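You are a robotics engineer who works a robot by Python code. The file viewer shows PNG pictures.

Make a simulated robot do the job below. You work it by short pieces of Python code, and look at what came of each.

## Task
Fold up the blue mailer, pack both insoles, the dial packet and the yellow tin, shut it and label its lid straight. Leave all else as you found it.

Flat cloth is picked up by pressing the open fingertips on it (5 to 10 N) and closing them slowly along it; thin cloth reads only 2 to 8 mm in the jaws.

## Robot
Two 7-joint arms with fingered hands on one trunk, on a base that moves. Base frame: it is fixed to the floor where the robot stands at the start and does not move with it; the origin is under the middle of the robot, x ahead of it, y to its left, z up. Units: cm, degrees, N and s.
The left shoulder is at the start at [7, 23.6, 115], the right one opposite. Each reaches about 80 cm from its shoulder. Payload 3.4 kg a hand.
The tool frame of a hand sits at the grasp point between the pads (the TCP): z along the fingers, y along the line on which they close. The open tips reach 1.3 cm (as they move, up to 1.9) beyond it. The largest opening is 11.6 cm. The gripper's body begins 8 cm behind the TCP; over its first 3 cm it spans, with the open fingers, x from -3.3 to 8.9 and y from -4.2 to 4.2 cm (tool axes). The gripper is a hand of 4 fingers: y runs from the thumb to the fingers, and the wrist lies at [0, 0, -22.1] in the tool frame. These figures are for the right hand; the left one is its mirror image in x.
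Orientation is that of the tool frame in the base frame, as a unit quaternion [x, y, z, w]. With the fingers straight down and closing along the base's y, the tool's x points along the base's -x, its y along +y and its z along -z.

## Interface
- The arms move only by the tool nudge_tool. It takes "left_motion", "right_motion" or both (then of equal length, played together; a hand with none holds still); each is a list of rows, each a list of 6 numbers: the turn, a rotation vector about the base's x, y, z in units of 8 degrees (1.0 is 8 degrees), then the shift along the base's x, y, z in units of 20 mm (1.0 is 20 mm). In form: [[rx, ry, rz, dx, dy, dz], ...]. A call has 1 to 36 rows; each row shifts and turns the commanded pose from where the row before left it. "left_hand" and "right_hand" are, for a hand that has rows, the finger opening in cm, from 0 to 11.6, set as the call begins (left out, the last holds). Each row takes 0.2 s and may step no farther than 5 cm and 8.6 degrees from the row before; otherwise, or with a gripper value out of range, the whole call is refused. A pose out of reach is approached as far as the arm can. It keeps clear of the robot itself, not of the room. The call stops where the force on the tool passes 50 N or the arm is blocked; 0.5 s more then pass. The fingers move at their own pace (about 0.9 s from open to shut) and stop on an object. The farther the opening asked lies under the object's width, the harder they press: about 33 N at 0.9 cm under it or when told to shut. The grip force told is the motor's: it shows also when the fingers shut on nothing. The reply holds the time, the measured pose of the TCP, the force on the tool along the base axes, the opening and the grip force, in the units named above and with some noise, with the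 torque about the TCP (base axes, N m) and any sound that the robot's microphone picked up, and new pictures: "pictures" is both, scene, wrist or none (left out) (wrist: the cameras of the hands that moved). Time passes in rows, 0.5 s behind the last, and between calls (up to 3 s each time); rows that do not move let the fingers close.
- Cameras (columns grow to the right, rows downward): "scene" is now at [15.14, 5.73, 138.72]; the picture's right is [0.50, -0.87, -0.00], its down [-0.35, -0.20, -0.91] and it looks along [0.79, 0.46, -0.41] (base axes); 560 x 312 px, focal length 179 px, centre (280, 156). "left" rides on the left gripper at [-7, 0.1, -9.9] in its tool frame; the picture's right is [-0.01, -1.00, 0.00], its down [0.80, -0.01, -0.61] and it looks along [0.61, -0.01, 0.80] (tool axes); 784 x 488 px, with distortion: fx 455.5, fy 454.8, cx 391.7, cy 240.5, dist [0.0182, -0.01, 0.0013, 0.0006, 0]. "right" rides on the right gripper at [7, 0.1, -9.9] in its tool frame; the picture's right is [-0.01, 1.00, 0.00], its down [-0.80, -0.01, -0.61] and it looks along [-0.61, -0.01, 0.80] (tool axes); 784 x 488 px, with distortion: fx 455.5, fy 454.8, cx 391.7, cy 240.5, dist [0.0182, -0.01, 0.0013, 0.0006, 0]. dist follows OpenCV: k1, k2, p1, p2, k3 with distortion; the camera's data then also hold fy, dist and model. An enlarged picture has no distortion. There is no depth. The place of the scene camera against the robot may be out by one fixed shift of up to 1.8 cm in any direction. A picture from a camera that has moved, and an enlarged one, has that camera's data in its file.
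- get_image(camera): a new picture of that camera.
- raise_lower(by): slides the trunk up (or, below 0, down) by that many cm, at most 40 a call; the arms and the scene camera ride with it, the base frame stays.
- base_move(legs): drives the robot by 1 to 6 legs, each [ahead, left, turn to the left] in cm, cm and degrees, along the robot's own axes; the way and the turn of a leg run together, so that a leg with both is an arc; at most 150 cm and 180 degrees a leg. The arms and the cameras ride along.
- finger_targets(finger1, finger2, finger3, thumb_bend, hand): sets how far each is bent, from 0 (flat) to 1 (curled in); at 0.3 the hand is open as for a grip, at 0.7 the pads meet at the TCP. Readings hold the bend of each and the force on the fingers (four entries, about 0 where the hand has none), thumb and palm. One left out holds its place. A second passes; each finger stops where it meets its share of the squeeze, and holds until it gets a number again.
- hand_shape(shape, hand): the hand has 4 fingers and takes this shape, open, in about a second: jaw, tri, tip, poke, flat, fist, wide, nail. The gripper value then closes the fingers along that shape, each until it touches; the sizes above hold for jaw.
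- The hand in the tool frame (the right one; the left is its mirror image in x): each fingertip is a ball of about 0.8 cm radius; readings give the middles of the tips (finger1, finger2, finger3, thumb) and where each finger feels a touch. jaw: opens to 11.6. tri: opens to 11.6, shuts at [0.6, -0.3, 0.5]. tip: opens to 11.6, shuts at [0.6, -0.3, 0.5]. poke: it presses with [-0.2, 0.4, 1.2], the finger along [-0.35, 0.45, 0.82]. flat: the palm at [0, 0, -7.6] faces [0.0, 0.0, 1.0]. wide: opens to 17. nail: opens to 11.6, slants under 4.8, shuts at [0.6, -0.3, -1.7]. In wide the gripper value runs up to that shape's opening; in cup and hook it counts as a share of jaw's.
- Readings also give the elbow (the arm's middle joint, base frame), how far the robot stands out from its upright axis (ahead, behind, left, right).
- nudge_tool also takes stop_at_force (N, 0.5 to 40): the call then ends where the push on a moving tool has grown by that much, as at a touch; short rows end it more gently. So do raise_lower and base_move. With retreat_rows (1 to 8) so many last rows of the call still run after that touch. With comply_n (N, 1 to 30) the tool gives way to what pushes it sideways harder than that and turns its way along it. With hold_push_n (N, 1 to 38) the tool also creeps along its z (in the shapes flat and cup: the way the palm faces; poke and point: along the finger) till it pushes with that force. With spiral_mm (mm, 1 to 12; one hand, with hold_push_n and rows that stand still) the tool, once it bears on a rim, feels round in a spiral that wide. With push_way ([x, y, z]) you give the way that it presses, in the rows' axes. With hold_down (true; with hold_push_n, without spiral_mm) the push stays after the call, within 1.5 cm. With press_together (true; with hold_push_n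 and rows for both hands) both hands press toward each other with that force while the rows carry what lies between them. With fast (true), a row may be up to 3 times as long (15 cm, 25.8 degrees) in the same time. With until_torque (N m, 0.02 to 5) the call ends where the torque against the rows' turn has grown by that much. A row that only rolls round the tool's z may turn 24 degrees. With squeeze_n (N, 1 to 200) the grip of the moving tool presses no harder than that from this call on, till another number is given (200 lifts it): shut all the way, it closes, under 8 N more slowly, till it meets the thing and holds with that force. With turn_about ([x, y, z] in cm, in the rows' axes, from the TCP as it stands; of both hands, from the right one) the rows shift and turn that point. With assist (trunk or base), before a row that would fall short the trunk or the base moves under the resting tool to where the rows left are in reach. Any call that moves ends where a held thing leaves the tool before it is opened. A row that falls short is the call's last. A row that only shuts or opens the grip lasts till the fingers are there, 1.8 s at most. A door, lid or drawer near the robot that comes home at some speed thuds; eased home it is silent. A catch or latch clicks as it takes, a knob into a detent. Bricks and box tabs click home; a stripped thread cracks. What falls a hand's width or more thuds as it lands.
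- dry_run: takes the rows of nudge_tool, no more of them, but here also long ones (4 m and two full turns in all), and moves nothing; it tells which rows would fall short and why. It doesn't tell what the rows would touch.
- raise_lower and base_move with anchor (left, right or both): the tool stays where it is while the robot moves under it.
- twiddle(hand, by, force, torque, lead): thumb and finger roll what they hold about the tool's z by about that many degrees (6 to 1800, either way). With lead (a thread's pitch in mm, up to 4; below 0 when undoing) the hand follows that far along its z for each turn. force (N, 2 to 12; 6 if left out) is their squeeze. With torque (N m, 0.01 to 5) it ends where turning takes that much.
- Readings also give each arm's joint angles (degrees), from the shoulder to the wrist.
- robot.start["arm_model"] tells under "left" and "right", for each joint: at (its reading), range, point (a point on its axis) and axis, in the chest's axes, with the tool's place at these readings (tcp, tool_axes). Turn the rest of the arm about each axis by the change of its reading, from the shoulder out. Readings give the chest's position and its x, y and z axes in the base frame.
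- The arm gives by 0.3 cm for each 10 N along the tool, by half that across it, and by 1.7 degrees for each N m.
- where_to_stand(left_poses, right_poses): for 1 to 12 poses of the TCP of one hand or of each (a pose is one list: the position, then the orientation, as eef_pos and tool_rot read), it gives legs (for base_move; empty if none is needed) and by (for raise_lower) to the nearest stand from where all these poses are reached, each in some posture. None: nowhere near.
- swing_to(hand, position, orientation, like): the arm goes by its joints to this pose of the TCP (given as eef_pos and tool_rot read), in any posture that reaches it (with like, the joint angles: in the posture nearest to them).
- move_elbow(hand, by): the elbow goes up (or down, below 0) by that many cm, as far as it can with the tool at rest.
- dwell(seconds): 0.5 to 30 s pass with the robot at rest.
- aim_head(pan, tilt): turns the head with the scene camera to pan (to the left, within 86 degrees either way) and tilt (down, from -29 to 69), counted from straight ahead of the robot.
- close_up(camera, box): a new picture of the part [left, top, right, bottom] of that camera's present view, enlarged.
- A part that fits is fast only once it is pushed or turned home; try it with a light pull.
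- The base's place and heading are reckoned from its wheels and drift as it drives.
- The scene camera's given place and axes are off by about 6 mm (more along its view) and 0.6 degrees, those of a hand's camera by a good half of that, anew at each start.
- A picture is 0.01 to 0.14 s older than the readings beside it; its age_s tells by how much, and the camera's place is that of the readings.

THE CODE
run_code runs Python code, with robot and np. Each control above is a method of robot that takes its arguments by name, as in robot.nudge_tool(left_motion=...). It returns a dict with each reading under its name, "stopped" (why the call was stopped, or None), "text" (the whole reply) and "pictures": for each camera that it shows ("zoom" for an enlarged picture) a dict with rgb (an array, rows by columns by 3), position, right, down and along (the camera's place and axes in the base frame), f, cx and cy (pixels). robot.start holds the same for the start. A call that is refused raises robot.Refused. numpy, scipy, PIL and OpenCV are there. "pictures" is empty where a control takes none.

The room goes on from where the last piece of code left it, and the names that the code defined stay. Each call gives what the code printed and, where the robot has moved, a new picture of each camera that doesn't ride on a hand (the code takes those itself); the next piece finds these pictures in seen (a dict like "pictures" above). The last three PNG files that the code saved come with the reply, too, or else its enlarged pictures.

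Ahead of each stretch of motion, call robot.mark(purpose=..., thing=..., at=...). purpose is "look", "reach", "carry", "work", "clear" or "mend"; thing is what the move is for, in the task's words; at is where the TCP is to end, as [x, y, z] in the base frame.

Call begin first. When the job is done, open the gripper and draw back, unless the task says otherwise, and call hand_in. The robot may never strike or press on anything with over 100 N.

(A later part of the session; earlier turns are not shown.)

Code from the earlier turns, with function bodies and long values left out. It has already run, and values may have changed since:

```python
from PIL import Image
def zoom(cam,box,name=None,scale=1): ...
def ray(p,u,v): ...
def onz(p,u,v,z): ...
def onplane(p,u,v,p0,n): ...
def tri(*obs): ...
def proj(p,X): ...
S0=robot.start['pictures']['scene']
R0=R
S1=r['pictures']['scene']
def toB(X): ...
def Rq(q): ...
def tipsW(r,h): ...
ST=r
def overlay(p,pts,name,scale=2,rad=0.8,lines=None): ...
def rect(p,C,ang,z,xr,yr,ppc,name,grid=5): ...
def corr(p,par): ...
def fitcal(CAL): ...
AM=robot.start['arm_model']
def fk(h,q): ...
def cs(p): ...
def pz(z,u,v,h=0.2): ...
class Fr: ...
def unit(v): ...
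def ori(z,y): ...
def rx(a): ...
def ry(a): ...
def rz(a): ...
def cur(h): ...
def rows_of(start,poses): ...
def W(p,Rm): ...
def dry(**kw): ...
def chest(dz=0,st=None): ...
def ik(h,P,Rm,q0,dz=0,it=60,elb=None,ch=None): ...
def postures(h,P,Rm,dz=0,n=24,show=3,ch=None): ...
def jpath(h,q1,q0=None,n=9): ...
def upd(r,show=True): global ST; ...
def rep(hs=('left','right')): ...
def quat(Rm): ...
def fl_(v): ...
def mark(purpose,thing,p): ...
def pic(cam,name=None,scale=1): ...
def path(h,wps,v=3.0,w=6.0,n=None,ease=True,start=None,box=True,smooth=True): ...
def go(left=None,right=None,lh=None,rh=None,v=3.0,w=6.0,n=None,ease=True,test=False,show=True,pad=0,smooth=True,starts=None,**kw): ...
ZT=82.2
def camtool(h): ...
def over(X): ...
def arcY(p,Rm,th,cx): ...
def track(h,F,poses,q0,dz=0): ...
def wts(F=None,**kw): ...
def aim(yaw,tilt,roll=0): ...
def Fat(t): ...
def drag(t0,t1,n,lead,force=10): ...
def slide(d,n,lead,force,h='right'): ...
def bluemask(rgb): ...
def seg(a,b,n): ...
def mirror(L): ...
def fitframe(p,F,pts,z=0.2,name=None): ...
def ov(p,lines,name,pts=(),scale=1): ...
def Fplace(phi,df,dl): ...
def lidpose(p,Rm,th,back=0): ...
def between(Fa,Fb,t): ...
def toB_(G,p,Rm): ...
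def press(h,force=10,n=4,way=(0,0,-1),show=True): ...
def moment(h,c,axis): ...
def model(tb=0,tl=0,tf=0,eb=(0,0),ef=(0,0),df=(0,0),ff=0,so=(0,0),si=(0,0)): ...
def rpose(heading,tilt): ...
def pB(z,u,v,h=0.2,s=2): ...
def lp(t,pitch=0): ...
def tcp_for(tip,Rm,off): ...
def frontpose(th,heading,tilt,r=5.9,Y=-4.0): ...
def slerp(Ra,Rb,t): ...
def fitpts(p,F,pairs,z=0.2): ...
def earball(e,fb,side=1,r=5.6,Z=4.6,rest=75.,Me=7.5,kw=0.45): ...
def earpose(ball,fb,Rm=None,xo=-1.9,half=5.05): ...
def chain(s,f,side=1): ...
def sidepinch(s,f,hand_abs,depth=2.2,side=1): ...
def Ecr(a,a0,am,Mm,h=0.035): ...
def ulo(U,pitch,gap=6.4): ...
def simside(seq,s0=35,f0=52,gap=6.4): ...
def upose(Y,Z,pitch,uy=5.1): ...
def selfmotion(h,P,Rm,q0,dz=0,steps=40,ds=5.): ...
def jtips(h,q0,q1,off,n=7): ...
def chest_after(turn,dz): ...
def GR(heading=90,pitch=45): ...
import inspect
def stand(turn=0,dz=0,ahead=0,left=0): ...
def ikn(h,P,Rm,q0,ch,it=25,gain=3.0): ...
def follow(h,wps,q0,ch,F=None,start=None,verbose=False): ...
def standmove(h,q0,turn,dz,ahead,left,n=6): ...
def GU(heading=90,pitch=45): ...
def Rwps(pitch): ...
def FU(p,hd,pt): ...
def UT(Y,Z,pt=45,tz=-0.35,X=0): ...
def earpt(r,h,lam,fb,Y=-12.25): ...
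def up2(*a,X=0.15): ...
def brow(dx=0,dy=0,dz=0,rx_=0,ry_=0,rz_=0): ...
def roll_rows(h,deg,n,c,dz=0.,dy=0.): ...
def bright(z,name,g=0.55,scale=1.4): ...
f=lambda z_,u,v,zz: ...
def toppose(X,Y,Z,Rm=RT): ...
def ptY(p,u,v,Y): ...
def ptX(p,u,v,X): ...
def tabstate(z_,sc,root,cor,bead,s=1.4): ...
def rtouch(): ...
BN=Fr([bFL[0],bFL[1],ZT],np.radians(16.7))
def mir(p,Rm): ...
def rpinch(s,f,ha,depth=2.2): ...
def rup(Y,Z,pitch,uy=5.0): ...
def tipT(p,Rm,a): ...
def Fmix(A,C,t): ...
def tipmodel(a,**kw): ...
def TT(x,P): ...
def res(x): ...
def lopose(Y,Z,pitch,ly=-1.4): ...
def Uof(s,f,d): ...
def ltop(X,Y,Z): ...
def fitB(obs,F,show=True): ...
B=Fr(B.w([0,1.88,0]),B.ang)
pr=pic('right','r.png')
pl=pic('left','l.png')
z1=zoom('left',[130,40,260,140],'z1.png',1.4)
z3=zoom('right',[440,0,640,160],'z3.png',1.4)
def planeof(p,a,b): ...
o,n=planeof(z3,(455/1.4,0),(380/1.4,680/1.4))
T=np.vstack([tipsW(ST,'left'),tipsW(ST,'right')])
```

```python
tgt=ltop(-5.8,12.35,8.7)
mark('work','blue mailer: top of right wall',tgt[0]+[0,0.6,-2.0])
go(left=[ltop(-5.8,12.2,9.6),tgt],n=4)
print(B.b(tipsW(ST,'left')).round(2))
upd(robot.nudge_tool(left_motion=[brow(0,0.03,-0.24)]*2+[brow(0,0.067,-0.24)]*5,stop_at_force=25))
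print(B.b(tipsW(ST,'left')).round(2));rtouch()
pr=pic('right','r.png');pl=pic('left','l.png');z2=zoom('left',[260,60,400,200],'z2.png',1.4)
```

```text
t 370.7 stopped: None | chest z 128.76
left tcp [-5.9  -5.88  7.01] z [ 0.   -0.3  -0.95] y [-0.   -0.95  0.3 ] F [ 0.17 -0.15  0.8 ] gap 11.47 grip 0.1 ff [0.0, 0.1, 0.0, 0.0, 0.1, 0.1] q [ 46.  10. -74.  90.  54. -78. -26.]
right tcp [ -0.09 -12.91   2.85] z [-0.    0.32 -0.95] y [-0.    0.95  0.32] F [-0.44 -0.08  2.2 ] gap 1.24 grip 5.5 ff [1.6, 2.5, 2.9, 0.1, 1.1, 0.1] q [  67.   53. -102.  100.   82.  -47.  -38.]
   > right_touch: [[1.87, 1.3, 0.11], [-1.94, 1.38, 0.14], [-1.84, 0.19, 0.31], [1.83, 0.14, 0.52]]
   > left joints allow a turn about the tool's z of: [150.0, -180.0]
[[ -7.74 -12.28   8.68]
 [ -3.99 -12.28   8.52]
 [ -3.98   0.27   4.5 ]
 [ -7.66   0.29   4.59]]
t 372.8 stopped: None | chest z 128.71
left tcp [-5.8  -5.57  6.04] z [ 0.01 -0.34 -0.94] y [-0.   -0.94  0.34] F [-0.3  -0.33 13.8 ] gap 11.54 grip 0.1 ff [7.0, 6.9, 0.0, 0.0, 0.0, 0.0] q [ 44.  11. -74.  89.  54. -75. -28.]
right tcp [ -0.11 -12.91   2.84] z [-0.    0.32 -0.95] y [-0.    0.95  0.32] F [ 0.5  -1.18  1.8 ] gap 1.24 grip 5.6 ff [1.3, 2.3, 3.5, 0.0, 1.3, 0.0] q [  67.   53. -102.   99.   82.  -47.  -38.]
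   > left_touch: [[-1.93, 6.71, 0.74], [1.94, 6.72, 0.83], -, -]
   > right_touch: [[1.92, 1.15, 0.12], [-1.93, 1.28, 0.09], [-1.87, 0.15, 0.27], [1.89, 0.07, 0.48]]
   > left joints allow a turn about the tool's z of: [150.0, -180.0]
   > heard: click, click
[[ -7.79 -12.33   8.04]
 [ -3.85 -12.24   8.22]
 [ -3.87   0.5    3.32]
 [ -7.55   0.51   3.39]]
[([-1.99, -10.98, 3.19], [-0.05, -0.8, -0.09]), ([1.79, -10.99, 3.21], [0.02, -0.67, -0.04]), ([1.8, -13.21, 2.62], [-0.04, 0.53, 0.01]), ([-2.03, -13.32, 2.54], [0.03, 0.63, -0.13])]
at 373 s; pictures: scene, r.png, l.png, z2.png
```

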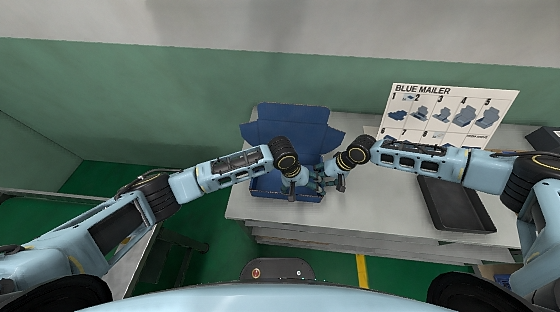

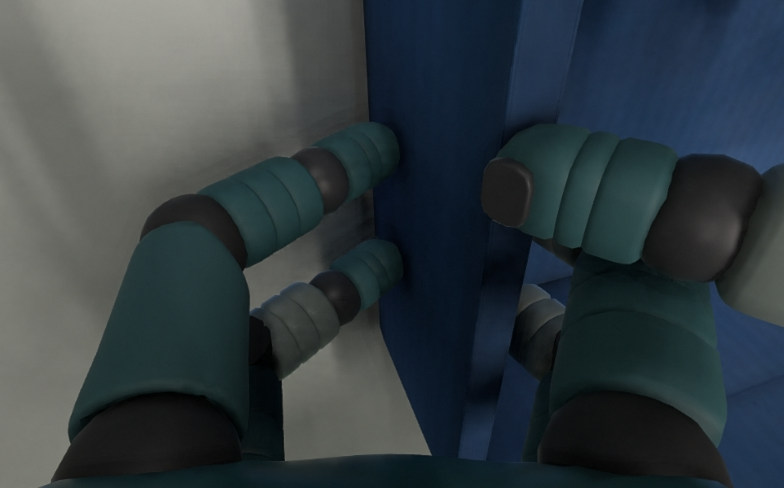

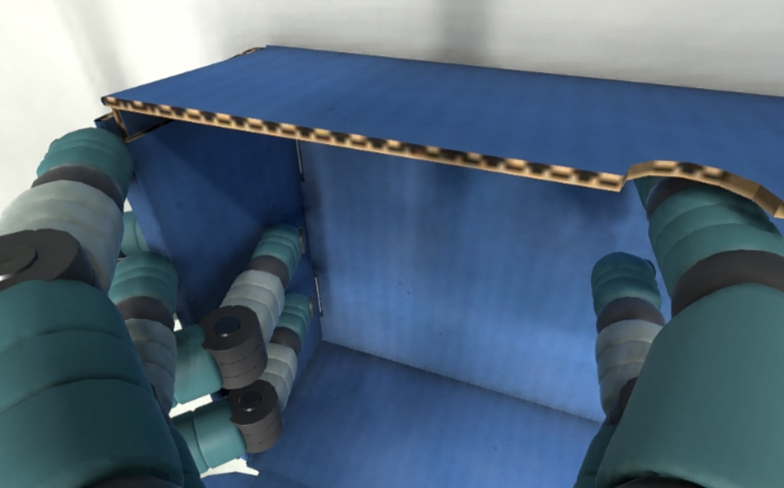

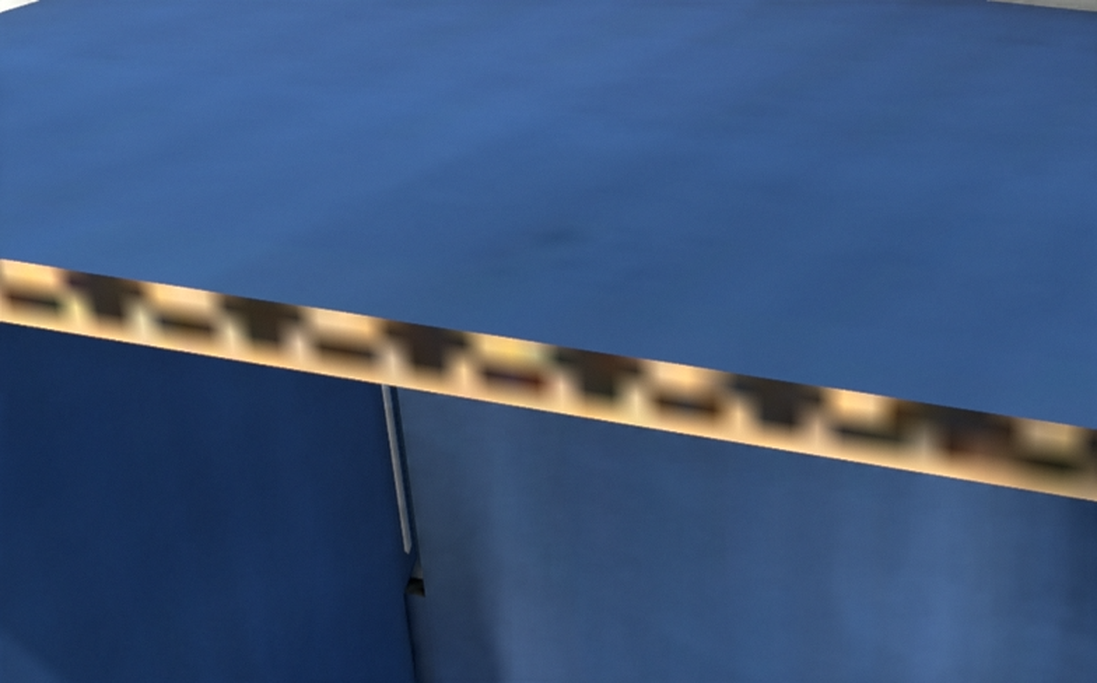

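```python
upd(robot.nudge_tool(left_motion=[brow(0,0.067,-0.24)]*6,stop_at_force=22))
print(B.b(tipsW(ST,'left')).round(2));rtouch()
za=zoom('left',[260,130,400,350],'za.png',1.2)
upd(robot.nudge_tool(right_motion=[[0.]*6]*2+[brow(0,0,-0.2)]*5,right_hand=0.0,squeeze_n=15,stop_at_force=18))
print(B.b(tipsW(ST,'left')).round(2));rtouch()
pr=pic('right','r.png');zb=zoom('left',[260,130,400,350],'zb.png',1.2)
```

```text
t 374.7 stopped: None | chest z 128.71
left tcp [-5.82 -5.39  5.36] z [ 0.01 -0.38 -0.93] y [-0.   -0.93  0.38] F [-1.26 -2.24 32.2 ] gap 11.53 grip 0.1 ff [18.0, 14.3, 0.1, 0.0, 0.0, 0.0] q [ 43.  13. -74.  89.  55. -72. -30.]
right tcp [ -0.16 -12.85   2.93] z [ 0.    0.32 -0.95] y [-0.    0.95  0.32] F [2.62 0.09 0.9 ] gap 1.25 grip 5.7 ff [1.4, 2.3, 3.2, 0.1, 1.2, 0.1] q [  67.   53. -102.   99.   82.  -47.  -38.]
   > left_touch: [[-1.88, 6.95, 0.72], [1.84, 6.88, 0.75], -, -]
   > right_touch: [[1.86, 1.32, 0.06], [-1.95, 1.3, 0.06], [-1.99, 0.19, 0.35], [1.93, 0.06, 0.39]]
   > left joints allow a turn about the tool's z of: [150.0, -180.0]
[[ -7.76 -12.21   7.86]
 [ -3.86 -12.06   7.85]
 [ -3.87   0.55   2.38]
 [ -7.55   0.57   2.45]]
[([-2.03, -10.92, 3.27], [0.01, -0.66, 0.02]), ([1.75, -10.94, 3.3], [0.04, -0.66, -0.0]), ([1.75, -13.16, 2.72], [0.08, 0.6, -0.05]), ([-2.08, -13.26, 2.63], [-0.01, 0.59, -0.05])]
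t 376.9 stopped: None | chest z 128.78
left tcp [-5.79 -5.74  5.79] z [ 0.01 -0.38 -0.92] y [-0.   -0.92  0.38] F [ 1.35 -8.48 37.9 ] gap 11.53 grip 0.1 ff [20.2, 16.3, 0.1, 0.1, 0.0, 0.1] q [ 43.  13. -73.  89.  55. -72. -30.]
right tcp [ -0.16 -12.86   2.81] z [ 0.01  0.33 -0.94] y [-0.    0.94  0.33] F [ 0.87 -0.24 17.  ] gap 1.24 grip 15.1 ff [10.1, 12.3, 13.3, 0.0, 9.8, 0.0] q [  66.   52. -102.   98.   82.  -46.  -39.]
   > left_touch: [[-1.9, 6.56, 0.86], [1.93, 6.43, 1.02], -, -]
   > right_touch: [[1.9, 1.3, 0.07], [-1.88, 1.44, 0.1], [-1.84, 0.35, 0.2], [1.87, 0.27, 0.34]]
   > right joints allow a turn about the tool's z of: [210.0, -130.0]
[[ -7.69 -12.06   7.98]
 [ -3.9  -12.05   7.87]
 [ -3.85   0.19   2.78]
 [ -7.53   0.2    2.83]]
[([-2.05, -11.09, 3.18], [-0.01, -0.52, -0.02]), ([1.74, -11.16, 3.1], [-0.02, -0.31, 0.09]), ([1.76, -13.08, 2.78], [-0.08, 0.61, -0.03]), ([-2.06, -13.02, 2.59], [0.03, 0.53, -0.02])]
at 377 s; pictures: scene, za.png, r.png, zb.png
```

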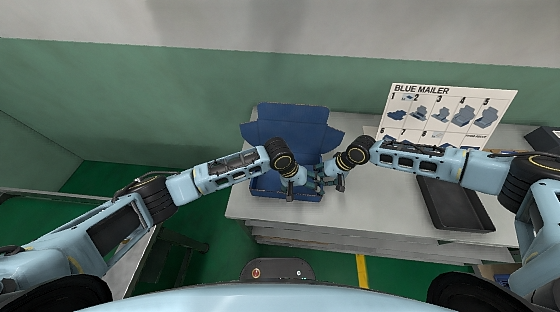

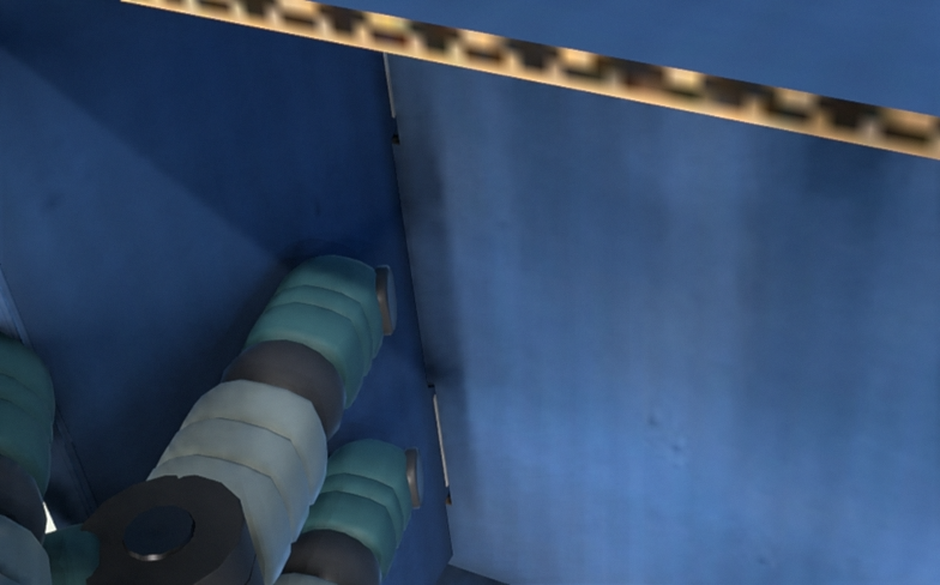

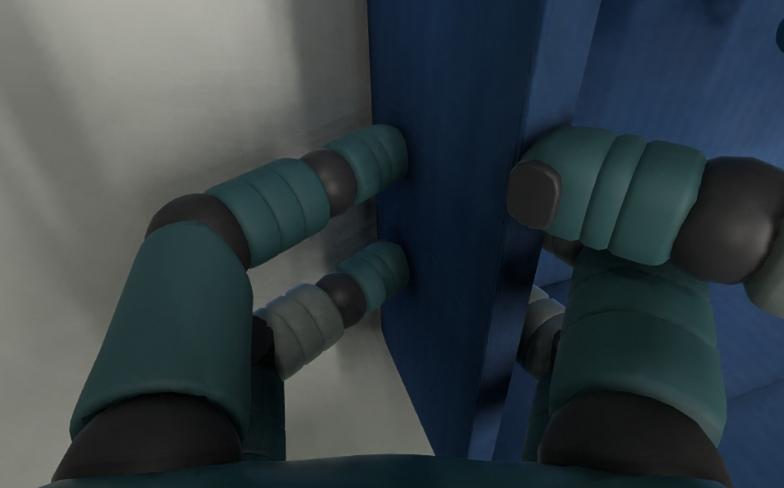

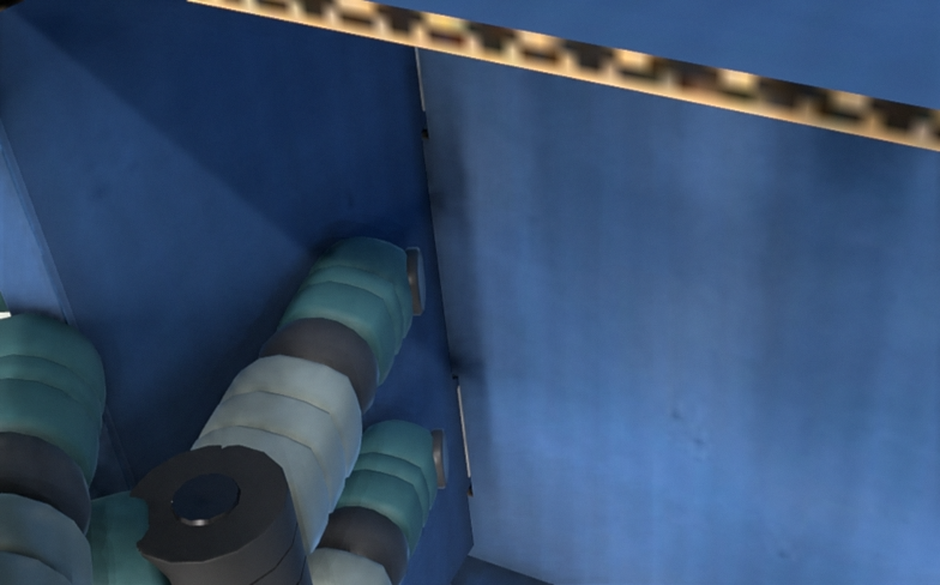

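```python
mark('clear','blue mailer',[-4,6,16])
lrows=[brow(0,-0.15,1.0),brow(0,0,1.5),brow(0.2,0.6,2.0),brow(0.3,1.8,2.6),brow(0.4,3.0,2.2),brow(0.4,3.2,1.4),brow(0.3,2.2,0.8),brow(0.1,1.0,0.4)]
rrows=[brow(0,0,0.35),brow(0,0,0.35),brow(0,0,0.15)]+[[0.]*6]*5
upd(robot.nudge_tool(left_motion=lrows,right_motion=rrows));rtouch()
z1=zoom('left',[100,100,400,400],'z1.png',1.4)
robot.mark(purpose='look',thing='goods and label',at=fl_(cur('right')[0]))
r=robot.aim_head(pan=-52,tilt=32);upd(r,False);ps=r['pictures']['scene']
Image.fromarray(ps['rgb']).resize((1120,624),Image.LANCZOS).save('s.png')
print(BN.o,np.degrees(BN.ang),BN.b(B.o),np.degrees(B.ang))
```

```text
t 379.0 stopped: None | chest z 128.8
left tcp [-4.18  6.59 15.77] z [ 0.   -0.31 -0.95] y [ 0.   -0.95  0.31] F [0.44 0.08 0.5 ] gap 11.53 grip 0.0 ff [0.1, 0.1, 0.0, 0.1, 0.1, 0.1] q [ 50.  31. -63. 108.  68. -87. -31.]
right tcp [ -0.12 -12.87   2.74] z [-0.    0.32 -0.95] y [-0.    0.95  0.32] F [-0.13  0.66  1.8 ] gap 1.17 grip 14.8 ff [9.5, 11.4, 11.6, 0.0, 9.7, 0.0] q [  67.   53. -102.   99.   82.  -47.  -38.]
   > right_touch: [[1.89, 1.23, 0.12], [-1.94, 1.32, 0.09], [-1.91, 0.25, 0.13], [1.92, 0.18, 0.27]]
   > left joints allow a turn about the tool's z of: [140.0, -220.0]
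   > right joints allow a turn about the tool's z of: [210.0, -130.0]
[([-2.01, -11.1, 3.12], [0.0, -0.57, -0.09]), ([1.78, -11.17, 3.01], [0.04, -0.42, 0.07]), ([1.8, -13.09, 2.69], [-0.01, 0.5, -0.0]), ([-2.02, -13.15, 2.49], [-0.02, 0.53, 0.06])]
[ 20.25 107.38  82.2 ] 16.7 [ 16.72 -21.08   0.  ] 15.749986877538065
at 381 s; pictures: scene, z1.png, s.png
```

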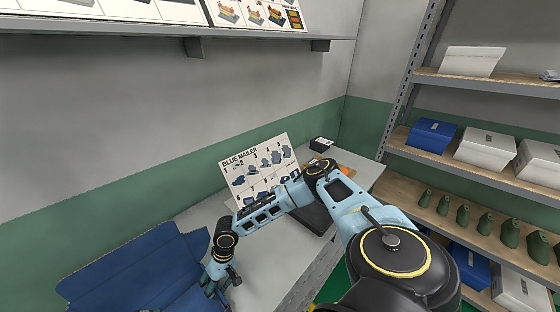

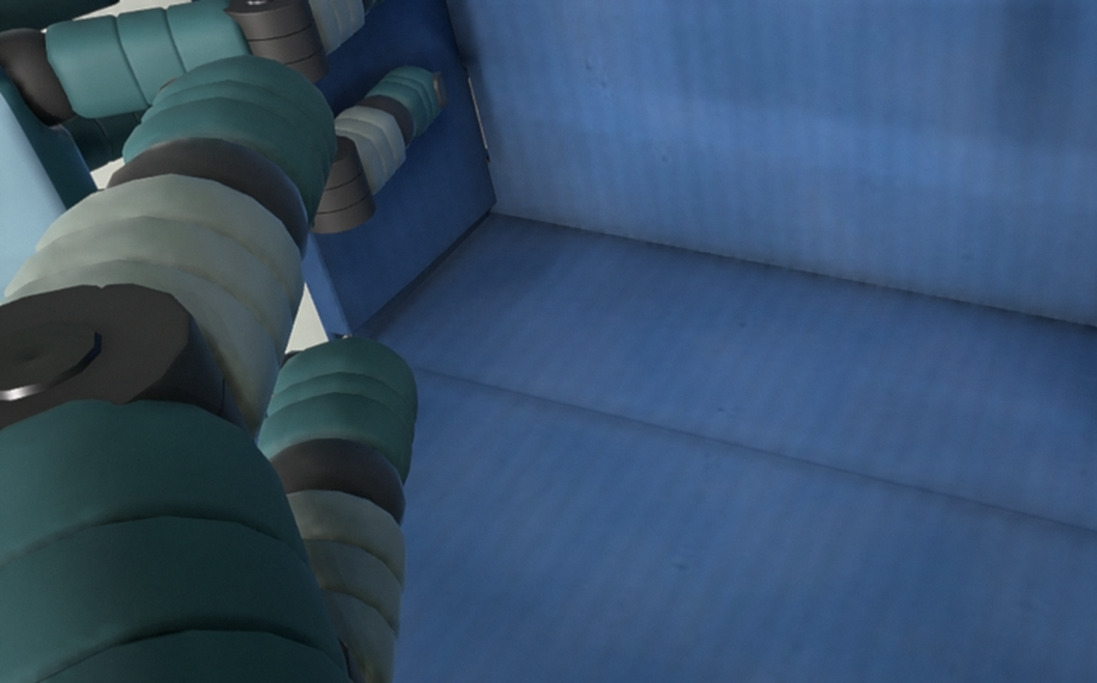

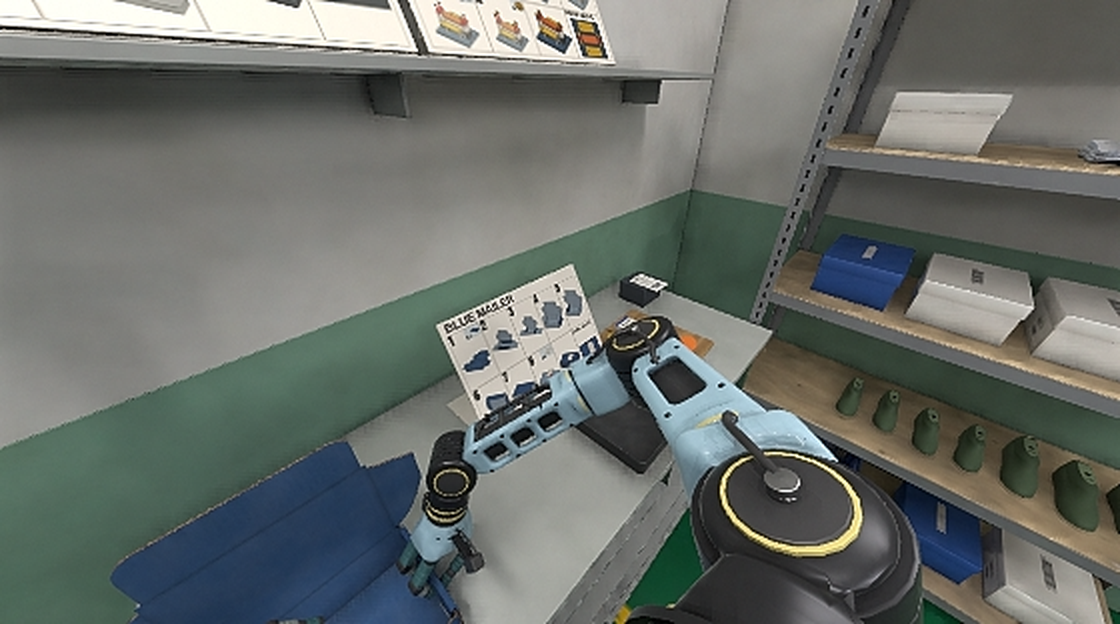

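```python
zz=zoom('scene',[210,110,400,250],'z.png',2);zc=cs(zz)
pc=cs(ps)
for nm,uv,h in (('bench FR',(772,328),0),('bench BR',(635,272),0),('tray FL',(642,472),0),('card base L',(447,403),0),('card foot',(478,418),0),('disp bottom',(644,306),0),('disp bottom L',(618,293),0),('bench front',(548,622),0),('board FR',(714,342),1)):
    print(nm,BN.b(onz(pc,uv[0]/2,uv[1]/2,ZT+h)).round(1))
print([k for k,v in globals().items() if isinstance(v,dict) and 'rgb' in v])
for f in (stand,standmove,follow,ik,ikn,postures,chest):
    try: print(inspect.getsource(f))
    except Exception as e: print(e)
```

```text
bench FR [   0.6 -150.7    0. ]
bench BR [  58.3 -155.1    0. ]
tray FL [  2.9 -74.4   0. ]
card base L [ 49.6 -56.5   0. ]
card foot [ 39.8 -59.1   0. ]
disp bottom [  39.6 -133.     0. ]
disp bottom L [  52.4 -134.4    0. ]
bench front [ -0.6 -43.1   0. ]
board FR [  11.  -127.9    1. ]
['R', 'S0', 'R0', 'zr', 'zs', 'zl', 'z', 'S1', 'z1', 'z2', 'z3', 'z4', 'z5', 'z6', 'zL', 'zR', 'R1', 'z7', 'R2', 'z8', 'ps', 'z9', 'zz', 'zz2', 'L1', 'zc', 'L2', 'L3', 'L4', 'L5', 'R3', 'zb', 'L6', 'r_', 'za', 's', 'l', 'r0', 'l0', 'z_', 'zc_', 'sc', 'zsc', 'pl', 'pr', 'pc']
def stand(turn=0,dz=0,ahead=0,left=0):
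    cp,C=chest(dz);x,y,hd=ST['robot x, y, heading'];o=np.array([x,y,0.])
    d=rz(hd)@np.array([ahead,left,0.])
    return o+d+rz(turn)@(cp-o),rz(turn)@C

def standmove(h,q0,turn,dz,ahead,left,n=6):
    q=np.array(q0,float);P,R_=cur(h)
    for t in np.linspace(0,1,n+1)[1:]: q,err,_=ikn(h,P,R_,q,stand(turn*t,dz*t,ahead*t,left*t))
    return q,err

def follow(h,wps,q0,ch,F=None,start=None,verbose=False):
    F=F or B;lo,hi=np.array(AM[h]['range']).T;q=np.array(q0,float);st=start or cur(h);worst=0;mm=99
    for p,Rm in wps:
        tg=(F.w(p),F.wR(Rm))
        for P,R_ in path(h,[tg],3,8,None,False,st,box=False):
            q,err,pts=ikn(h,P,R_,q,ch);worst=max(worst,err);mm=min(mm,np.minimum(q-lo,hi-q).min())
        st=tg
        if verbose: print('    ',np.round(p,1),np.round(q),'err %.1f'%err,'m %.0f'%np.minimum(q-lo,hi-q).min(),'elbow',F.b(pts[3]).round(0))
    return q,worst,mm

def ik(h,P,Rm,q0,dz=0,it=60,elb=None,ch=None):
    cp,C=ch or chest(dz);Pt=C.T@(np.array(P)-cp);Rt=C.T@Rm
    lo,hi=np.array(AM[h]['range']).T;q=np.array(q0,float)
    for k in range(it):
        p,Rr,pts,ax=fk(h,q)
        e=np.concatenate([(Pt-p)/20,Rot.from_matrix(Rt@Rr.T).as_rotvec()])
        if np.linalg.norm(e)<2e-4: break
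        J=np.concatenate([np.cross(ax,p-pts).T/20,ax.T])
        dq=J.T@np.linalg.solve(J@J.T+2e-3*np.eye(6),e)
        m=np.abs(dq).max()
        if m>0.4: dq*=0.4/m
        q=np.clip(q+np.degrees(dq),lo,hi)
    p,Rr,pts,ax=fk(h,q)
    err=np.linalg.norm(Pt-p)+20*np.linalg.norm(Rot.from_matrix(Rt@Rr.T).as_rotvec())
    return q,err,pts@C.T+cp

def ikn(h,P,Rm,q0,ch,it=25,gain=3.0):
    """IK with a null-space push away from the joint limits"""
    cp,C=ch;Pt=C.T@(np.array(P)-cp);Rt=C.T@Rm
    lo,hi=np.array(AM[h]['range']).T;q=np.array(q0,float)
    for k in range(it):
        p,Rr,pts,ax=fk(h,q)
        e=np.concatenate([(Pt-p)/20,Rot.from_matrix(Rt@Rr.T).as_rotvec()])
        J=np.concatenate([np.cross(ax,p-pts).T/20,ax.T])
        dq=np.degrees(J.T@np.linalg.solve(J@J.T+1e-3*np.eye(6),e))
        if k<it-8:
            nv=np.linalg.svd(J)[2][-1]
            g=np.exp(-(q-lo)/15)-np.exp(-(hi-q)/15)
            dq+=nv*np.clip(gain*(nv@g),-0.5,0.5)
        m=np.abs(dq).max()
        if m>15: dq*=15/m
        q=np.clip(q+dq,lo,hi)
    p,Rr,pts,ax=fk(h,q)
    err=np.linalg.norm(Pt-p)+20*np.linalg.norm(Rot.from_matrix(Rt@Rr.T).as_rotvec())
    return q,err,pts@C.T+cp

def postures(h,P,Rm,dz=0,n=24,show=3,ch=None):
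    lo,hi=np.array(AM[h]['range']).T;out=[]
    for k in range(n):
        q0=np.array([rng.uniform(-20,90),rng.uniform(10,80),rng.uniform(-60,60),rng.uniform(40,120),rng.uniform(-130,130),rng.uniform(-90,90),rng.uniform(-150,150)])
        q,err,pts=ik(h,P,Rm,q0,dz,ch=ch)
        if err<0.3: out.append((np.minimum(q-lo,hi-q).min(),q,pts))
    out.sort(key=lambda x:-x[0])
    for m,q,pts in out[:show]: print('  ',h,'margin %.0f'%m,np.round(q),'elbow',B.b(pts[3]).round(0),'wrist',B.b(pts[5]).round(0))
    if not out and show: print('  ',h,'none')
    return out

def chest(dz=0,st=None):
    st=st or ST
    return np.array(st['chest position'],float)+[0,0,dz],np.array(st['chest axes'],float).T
at 381 s; pictures: z.png
```

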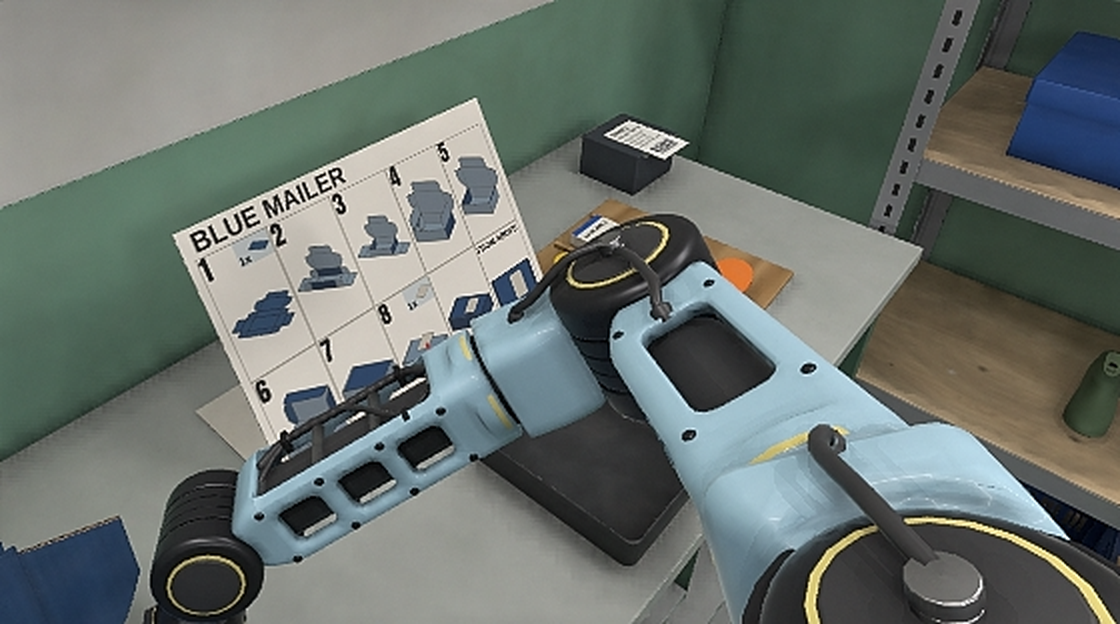

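```python
for k in ['S0','R0','zr','zs','zl','S1','z4','z5','z6','zL','zR','R1','z7','R2','z8','z9','zz2','L1','r0','l0']:
    v=globals()[k];print(k,v['rgb'].shape,np.round(v['position'],0),np.round(v['along'],2),round(v['f']))
ims=[Image.fromarray(globals()[k]['rgb']).resize((560,330)) for k in ['S0','R0','zr','zs','zl','S1','z4','z5','z6']]
M=Image.new('RGB',(1680,990))
for i,im in enumerate(ims): M.paste(im,(560*(i%3),330*(i//3)))
M.save('m.png')
```

```text
S0 (312, 560, 3) [ 15.   6. 139.] [ 0.79  0.46 -0.41] 179
R0 (488, 784, 3) [ 35. -32. 114.] [ 0.61 -0.01 -0.8 ] 456
zr (488, 784, 3) [ 41.  79. 103.] [ 0.44  0.42 -0.79] 654
zs (312, 560, 3) [ 12.  84. 147.] [ 0.51  0.21 -0.83] 279
zl (488, 784, 3) [23. 98. 94.] [ 0.6   0.26 -0.76] 2058
S1 (312, 560, 3) [  8.   9. 134.] [ 0.23  0.63 -0.74] 179
z4 (312, 560, 3) [ 13.  82. 133.] [ 0.55  0.07 -0.83] 1075
z5 (312, 560, 3) [ 13.  82. 133.] [ 0.55  0.07 -0.83] 1075
z6 (312, 560, 3) [ 13.  82. 133.] [ 0.55  0.07 -0.83] 873
zL (312, 560, 3) [ 13.  82. 133.] [ 0.55  0.07 -0.83] 873
zR (312, 560, 3) [ 13.  82. 133.] [ 0.55  0.07 -0.83] 873
R1 (488, 784, 3) [37. 76. 96.] [ 0.95  0.12 -0.3 ] 456
z7 (312, 560, 3) [ 13.  82. 133.] [ 0.55  0.07 -0.83] 698
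R2 (488, 784, 3) [40. 76. 89.] [ 0.95  0.11 -0.3 ] 456
z8 (312, 560, 3) [ 13.  82. 133.] [ 0.55  0.07 -0.83] 698
z9 (312, 560, 3) [ 13.  81. 133.] [ 0.55  0.06 -0.83] 339
zz2 (488, 784, 3) [33. 80. 88.] [ 0.92  0.24 -0.3 ] 2226
L1 (488, 784, 3) [ 35. 123. 116.] [-0.6  -0.08 -0.79] 456
r0 (488, 784, 3) [45. 57. 97.] [ 0.41  0.79 -0.46] 456
l0 (488, 784, 3) [23. 97. 95.] [ 0.45  0.41 -0.79] 456
at 381 s; pictures: m.png
```

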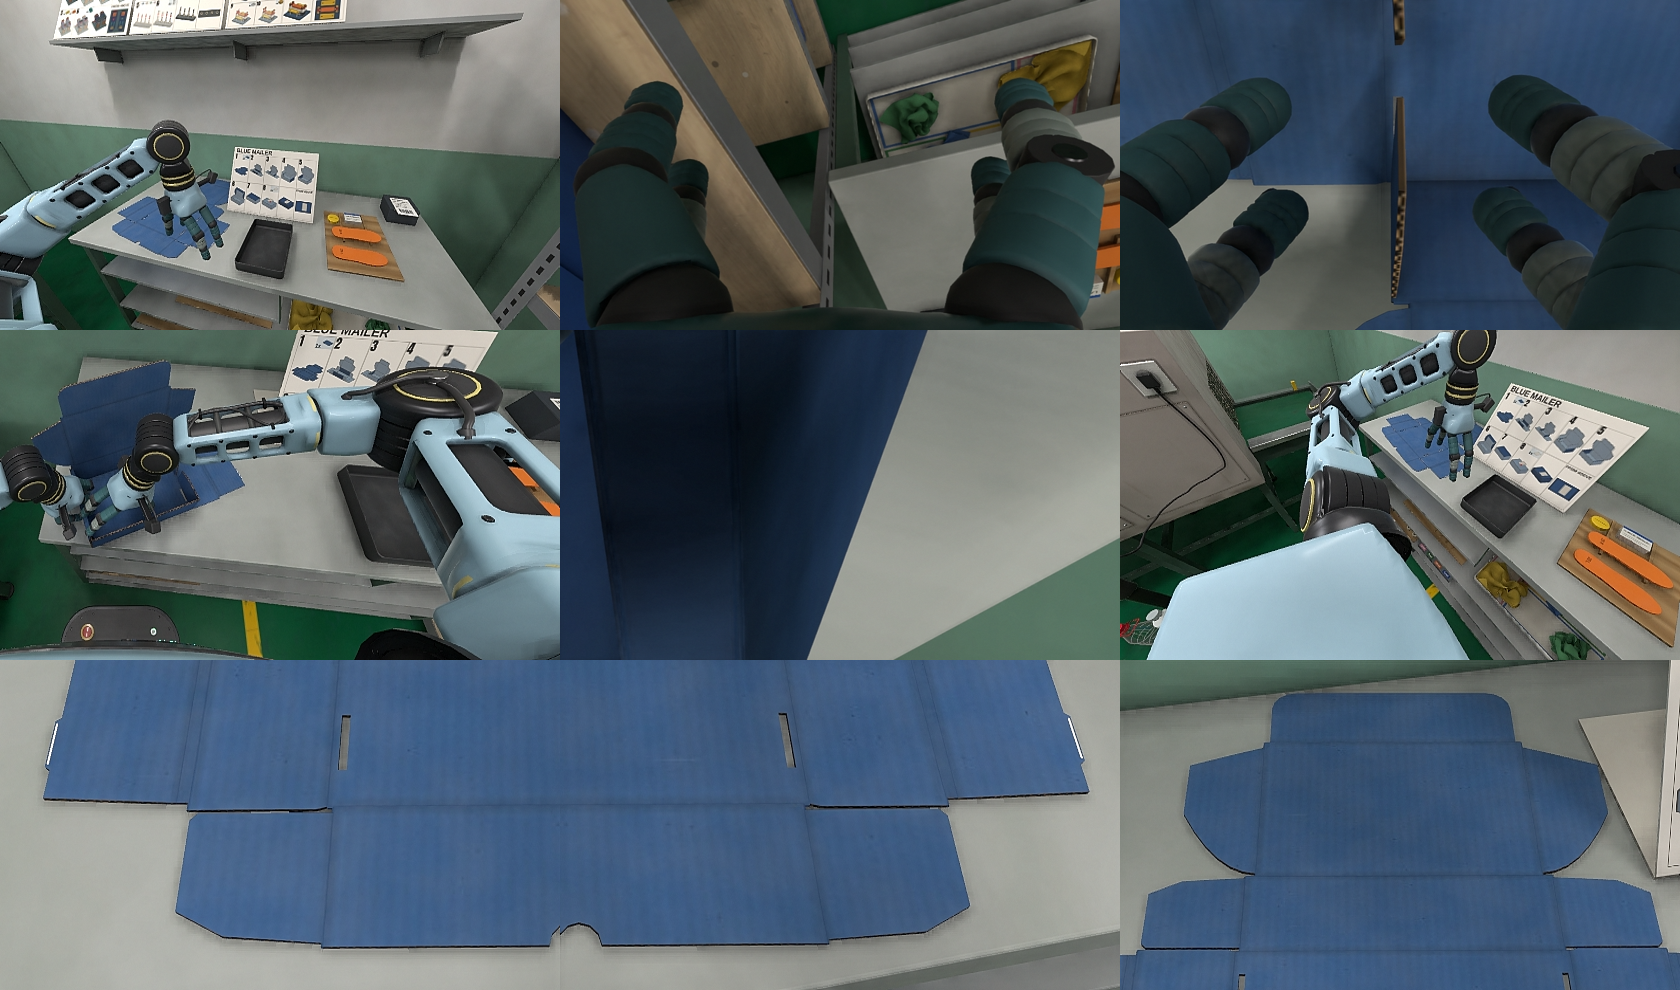

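```python
im=Image.fromarray(S0['rgb']).crop((220,170,460,312)).resize((1440,852),Image.LANCZOS);im.save('a.png')
im=Image.fromarray(S1['rgb']).crop((400,140,560,312)).resize((960,1032),Image.LANCZOS);im.save('b.png')
im=Image.fromarray(R0['rgb']).save('c.png')
```

```text
at 381 s; pictures: a.png, b.png, c.png
```

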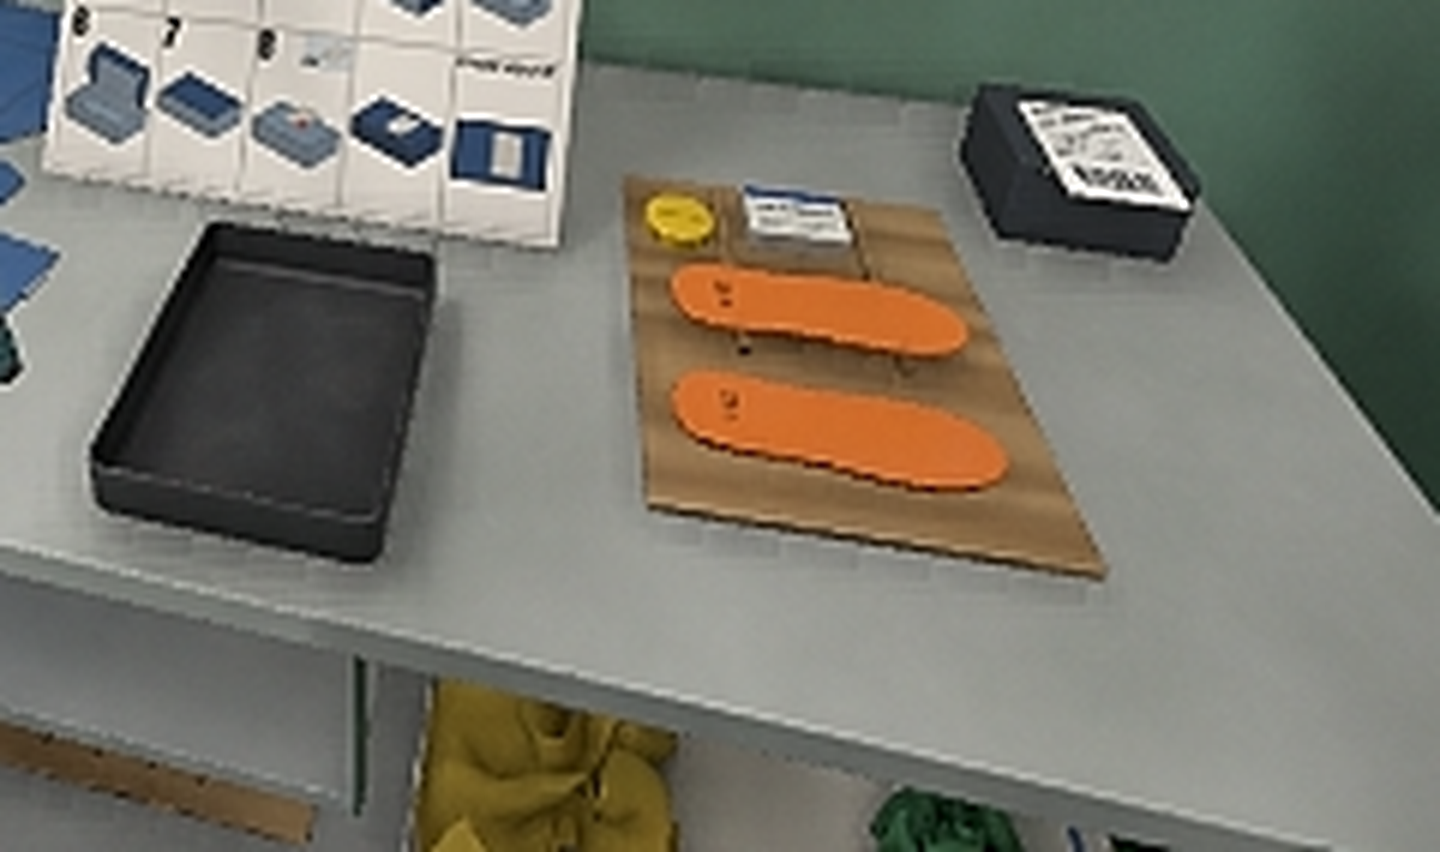

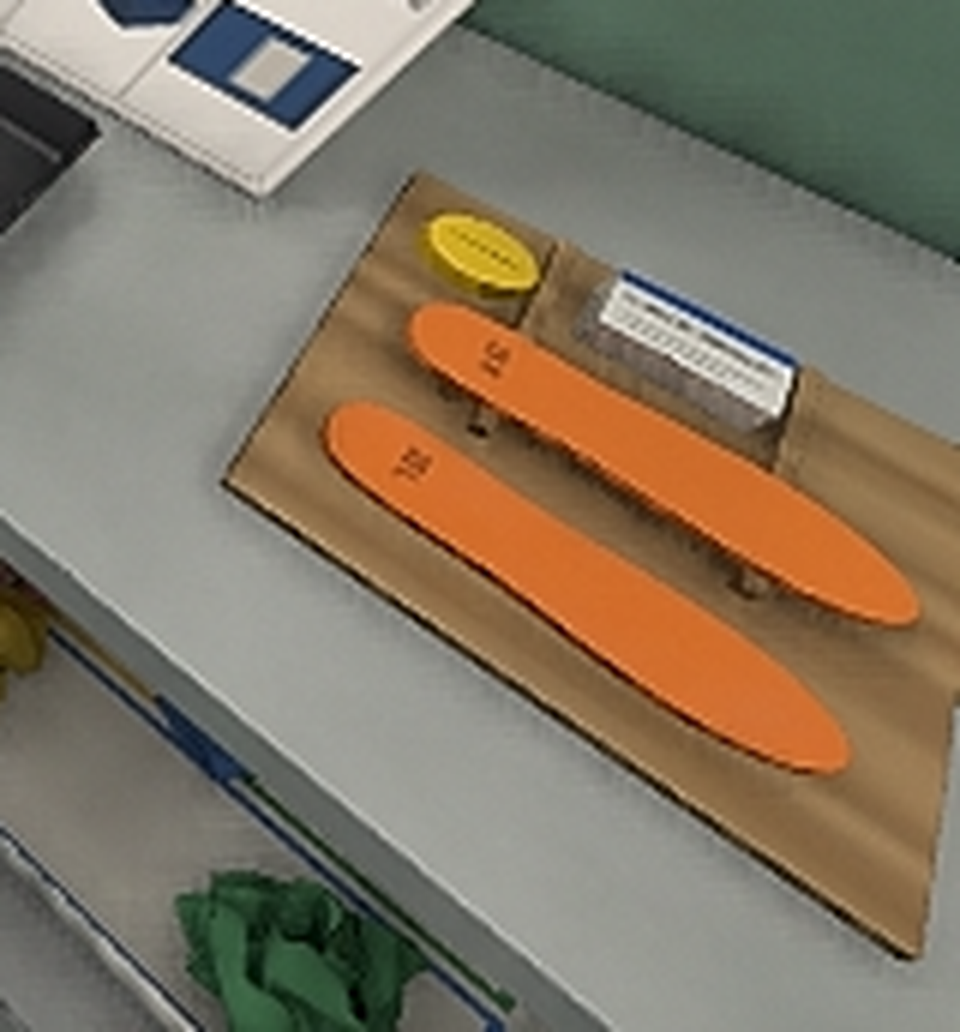

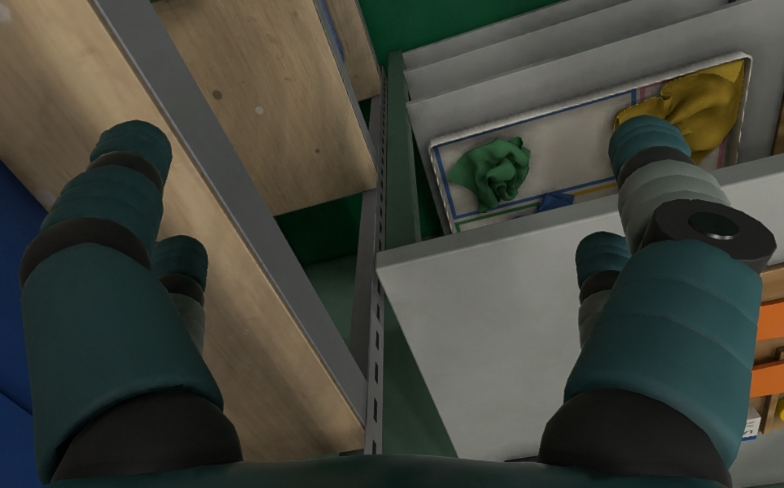

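```python
s0=cs(S0)
def a0(u,v,h): return onz(s0,220+u/6,170+v/6,ZT+h)
FLs=onz(s0,70,227,ZT);e1=a0(0,545,0);e2=a0(1330,848,0)
ang=np.arctan2(*(e1-e2)[[1,0]])-np.pi/2
BS=Fr(FLs,ang);print(np.degrees(ang),BS.b(e1),BS.b(e2),'robot at',BS.b([0,0,ZT]))
for nm,u,v,h in (('board FL',647,505,0.8),('board FR',1106,575,0.8),('board BL',625,180,0.8),('board BR',938,210,0.8),('tin',680,218,2.5),('packet',798,215,2.5),('R heel',672,290,2.3),('R toe',968,330,2.3),('L heel',672,405,1.2),('L toe',1008,462,1.2),('L wide1',900,405,1.2),('L wide2',915,485,1.2),('tray FL',100,515,0),('tray FR',378,562,0),('tray BL',212,222,3),('card L',45,175,0),('card R',556,247,0),('disp FL',1000,240,0),('disp FR',1168,262,0),('lab BL',1018,102,5.5),('lab BR',1112,103,5.5),('lab FL',1072,200,5.5),('lab FR',1193,208,5.5)):
    print(nm,BS.b(a0(u,v,h)).round(1))
```

```text
17.045659869433315 [  0.13 -67.27  -0.  ] [   0.13 -131.23    0.  ] robot at [-50.79 -95.69   0.  ]
board FL [   9.9 -102.3    0.8]
board FR [  11.1 -126.2    0.8]
board BL [  39.7 -101.1    0.8]
board BR [  41.3 -125.1    0.8]
tin [  33.7 -105.     2.5]
packet [  36.  -113.7    2.5]
R heel [  26.  -104.1    2.3]
R toe [  26.5 -123.1    2.3]
L heel [  17.  -103.9    1.2]
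L toe [  17.1 -123.1    1.2]
L wide1 [  20.1 -117.8    1.2]
L wide2 [  14.3 -117.4    1.2]
tray FL [  3.  -71.9   0. ]
tray FR [  3.8 -88.   -0. ]
tray BL [ 24.9 -70.9   3. ]
card L [ 30.8 -53.9   0. ]
card R [ 31.3 -96.1   0. ]
disp FL [  39.6 -129.3    0. ]
disp FR [  39.8 -140.8    0. ]
lab BL [  51.2 -132.8    5.5]
lab BR [  52.8 -140.4    5.5]
lab FL [  38.2 -132.5    5.5]
lab FR [  39.1 -140.7    5.5]
at 381 s; pictures: none, as the robot has not moved
```

```python
def standBN(X,Y,hd,z=None):
    """chest pose for the robot's centre at BN(X,Y), heading hd relative to the bench"""
    x,y,h0=ST['robot x, y, heading'];T=BN.w([X,Y,0])
    d=rz(h0).T@(T-np.array([x,y,ZT]))
    return stand(np.degrees(BN.ang)+hd-h0,0 if z is None else z-ST['chest position'][2],d[0],d[1])
cp,C=chest();pts=fk('right',np.array(ST['right_joint angles']))[2]
print('joints',BN.b(pts@C.T+cp).round(1),np.linalg.norm(pts[3]-pts[1]),np.linalg.norm(pts[5]-pts[3]));print(np.array(AM['right']['range']))
GA=aim(0,0,0);GB=aim(180,0,0);print(GA.round(1),GB.round(1))
def best(h,p,Rm,ch,F=BN,n=10):
    o=postures(h,F.w(p),F.wR(Rm),n=n,show=0,ch=ch)
    return ('%3.0f'%o[0][0],np.round(o[0][1])) if o else ('---',None)
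for Y,hd,z in ((-72,6,128.8),(-76,6,122),(-78,10,118),(-74,6,115)):
    ch=standBN(-27.5,Y,hd,z);print(Y,hd,z)
    for nm,G in (('camL',GA),('camR',GB)):
        print('  ',nm,[best('right',p,G,ch)[0] for p in ([17,-114,1.5],[26,-114,2.5],[36,-115,2.5],[34,-106,2.5],[14.5,-52,2],[14.5,-52,14],[14.5,-47.5,3])])
```

```text
joints [[-19.4 -37.4  46.6]
 [-18.7 -44.   46.6]
 [-13.5 -50.1  44.6]
 [  0.2 -62.3  38.6]
 [  6.7 -56.7  33.3]
 [ 16.2 -41.   23.8]
 [ 16.3 -39.3  18.6]] 27.498564005857606 30.484129902071384
[[ -66.  170.]
 [ -23.  147.]
 [-147.  147.]
 [   2.  144.]
 [-164.  164.]
 [-115.  115.]
 [-172.  172.]]
[[ 0.  1.  0.]
 [ 1.  0.  0.]
 [ 0.  0. -1.]] [[-0. -1.  0.]
 [-1.  0.  0.]
 [ 0.  0. -1.]]
-72 6 128.8
   camL [' 32', ' 39', '---', ' 27', '---', '  4', '---']
   camR [' 57', ' 46', '---', ' 27', '---', '  2', '---']
-76 6 122
   camL [' 38', ' 28', '  9', ' 21', '---', '---', '---']
   camR [' 43', ' 44', '  9', ' 32', '---', '---', '---']
-78 10 118
   camL [' 34', ' 30', ' 28', ' 26', '---', '---', '---']
   camR [' 34', ' 30', ' 38', ' 24', '---', '---', '---']
-74 6 115
   camL [' 39', ' 19', ' 27', ' 25', '---', '---', '---']
   camR [' 29', ' 32', ' 27', ' 30', '---', '---', '---']
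at 381 s; pictures: none, as the robot has not moved
```

```python
for X,Y,hd,z in ((-29,-72,18,122),(-29,-74,24,122),(-29,-76,28,122),(-29,-74,24,117),(-29,-74,24,126)):
    ch=standBN(X,Y,hd,z);print(Y,hd,z)
    for nm,G in (('camL',GA),('camR',GB)):
        o=[best('right',p,G,ch,n=8) for p in ([17,-114,1.5],[26,-114,2.5],[36,-115,2.5],[34,-106,2.5],[14.5,-52,1],[14.5,-52,14],[14.5,-47.5,3])]
        print('  ',nm,[a[0] for a in o],o[0][1],o[2][1],o[4][1])
```

```text
-72 18 122
   camL [' 29', ' 38', ' 22', ' 37', ' 19', ' 23', '  9'] [-37.  58.  32.  99.  63. -85.  10.] [ 59.  51. -49.  24.  68. -79. -13.] [  53.   -4.  -67.   62. -134.   92. -104.]
   camR [' 45', ' 42', ' 22', ' 24', ' 20', ' 18', '  3'] [ 30. 101. -68.  99. -85.  51.  17.] [ 64.  29.  70.  24. 129.  82. -34.] [  54.   -3.  -70.   63.   49.  -90. -103.]
-74 24 122
   camL [' 38', ' 36', ' 37', ' 41', ' 27', ' 24', ' 16'] [ 23. 109. -72. 104. 101. -41.  18.] [ 43.  65. -44.  44.  77. -78.  -4.] [ 64.   4. -84.  66.  64. -83.  86.]
   camR [' 38', ' 16', ' 26', ' 26', ' 22', '  9', ' 16'] [ 22. 109. -71. 104. -79.  41.  18.] [ 55.  25.  70.  44. 137.  89. -39.] [  51.    0.  -63.   66. -136.   93.   78.]
-76 28 122
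   camL [' 33', ' 48', ' 39', ' 43', ' 27', ' 28', ' 18'] [ 20. 114. -74. 108. 103. -36.  20.] [ 30.  73. -38.  53.  82. -76.   1.] [  57.    5.  -73.   66. -125.   88.  -96.]
   camR [' 34', ' 42', ' 37', ' 40', ' 29', '  6', ' 18'] [ 33. 113. -83. 108. -82.  40.  21.] [  25.   71.  -29.   53. -103.   78.    1.] [  65.    6.  -84.   66. -114.   83.   88.]
-74 24 117
   camL [' 12', ' 25', ' 34', ' 36', ' 28', ' 11', ' 17'] [-54.  53.  52. 109.  68. -90.  13.] [ 53.  73. -58.  51.  84. -81.  -0.] [  70.    7.  -84.   72. -110.   87.  -91.]
   camR [' 25', ' 47', ' 27', ' 31', ' 19', ' 14', ' 16'] [  4. 122. -57. 109. -61.  36.   9.] [  37.   67.  -27.   51. -112.   88.   -2.] [ 59.   4. -69.  72.  55. -96. -96.]
-74 24 126
   camL [' 32', ' 38', ' 31', ' 34', ' 22', ' 22', ' 13'] [-30. 115. -39.  99. 125. -22.   6.] [ 39.  55. -25.  33.  60. -78. -10.] [ 49.  -1. -65.  59.  42. -87.  76.]
   camR [' 45', ' 29', ' 31', ' 46', ' 25', ' 28', ' 13'] [ 47. 102. -94.  99. -88.  43.  20.] [  40.   56.  -30.   33. -117.   77.  -10.] [  61.    2.  -87.   60. -116.   78.   84.]
at 381 s; pictures: none, as the robot has not moved
```

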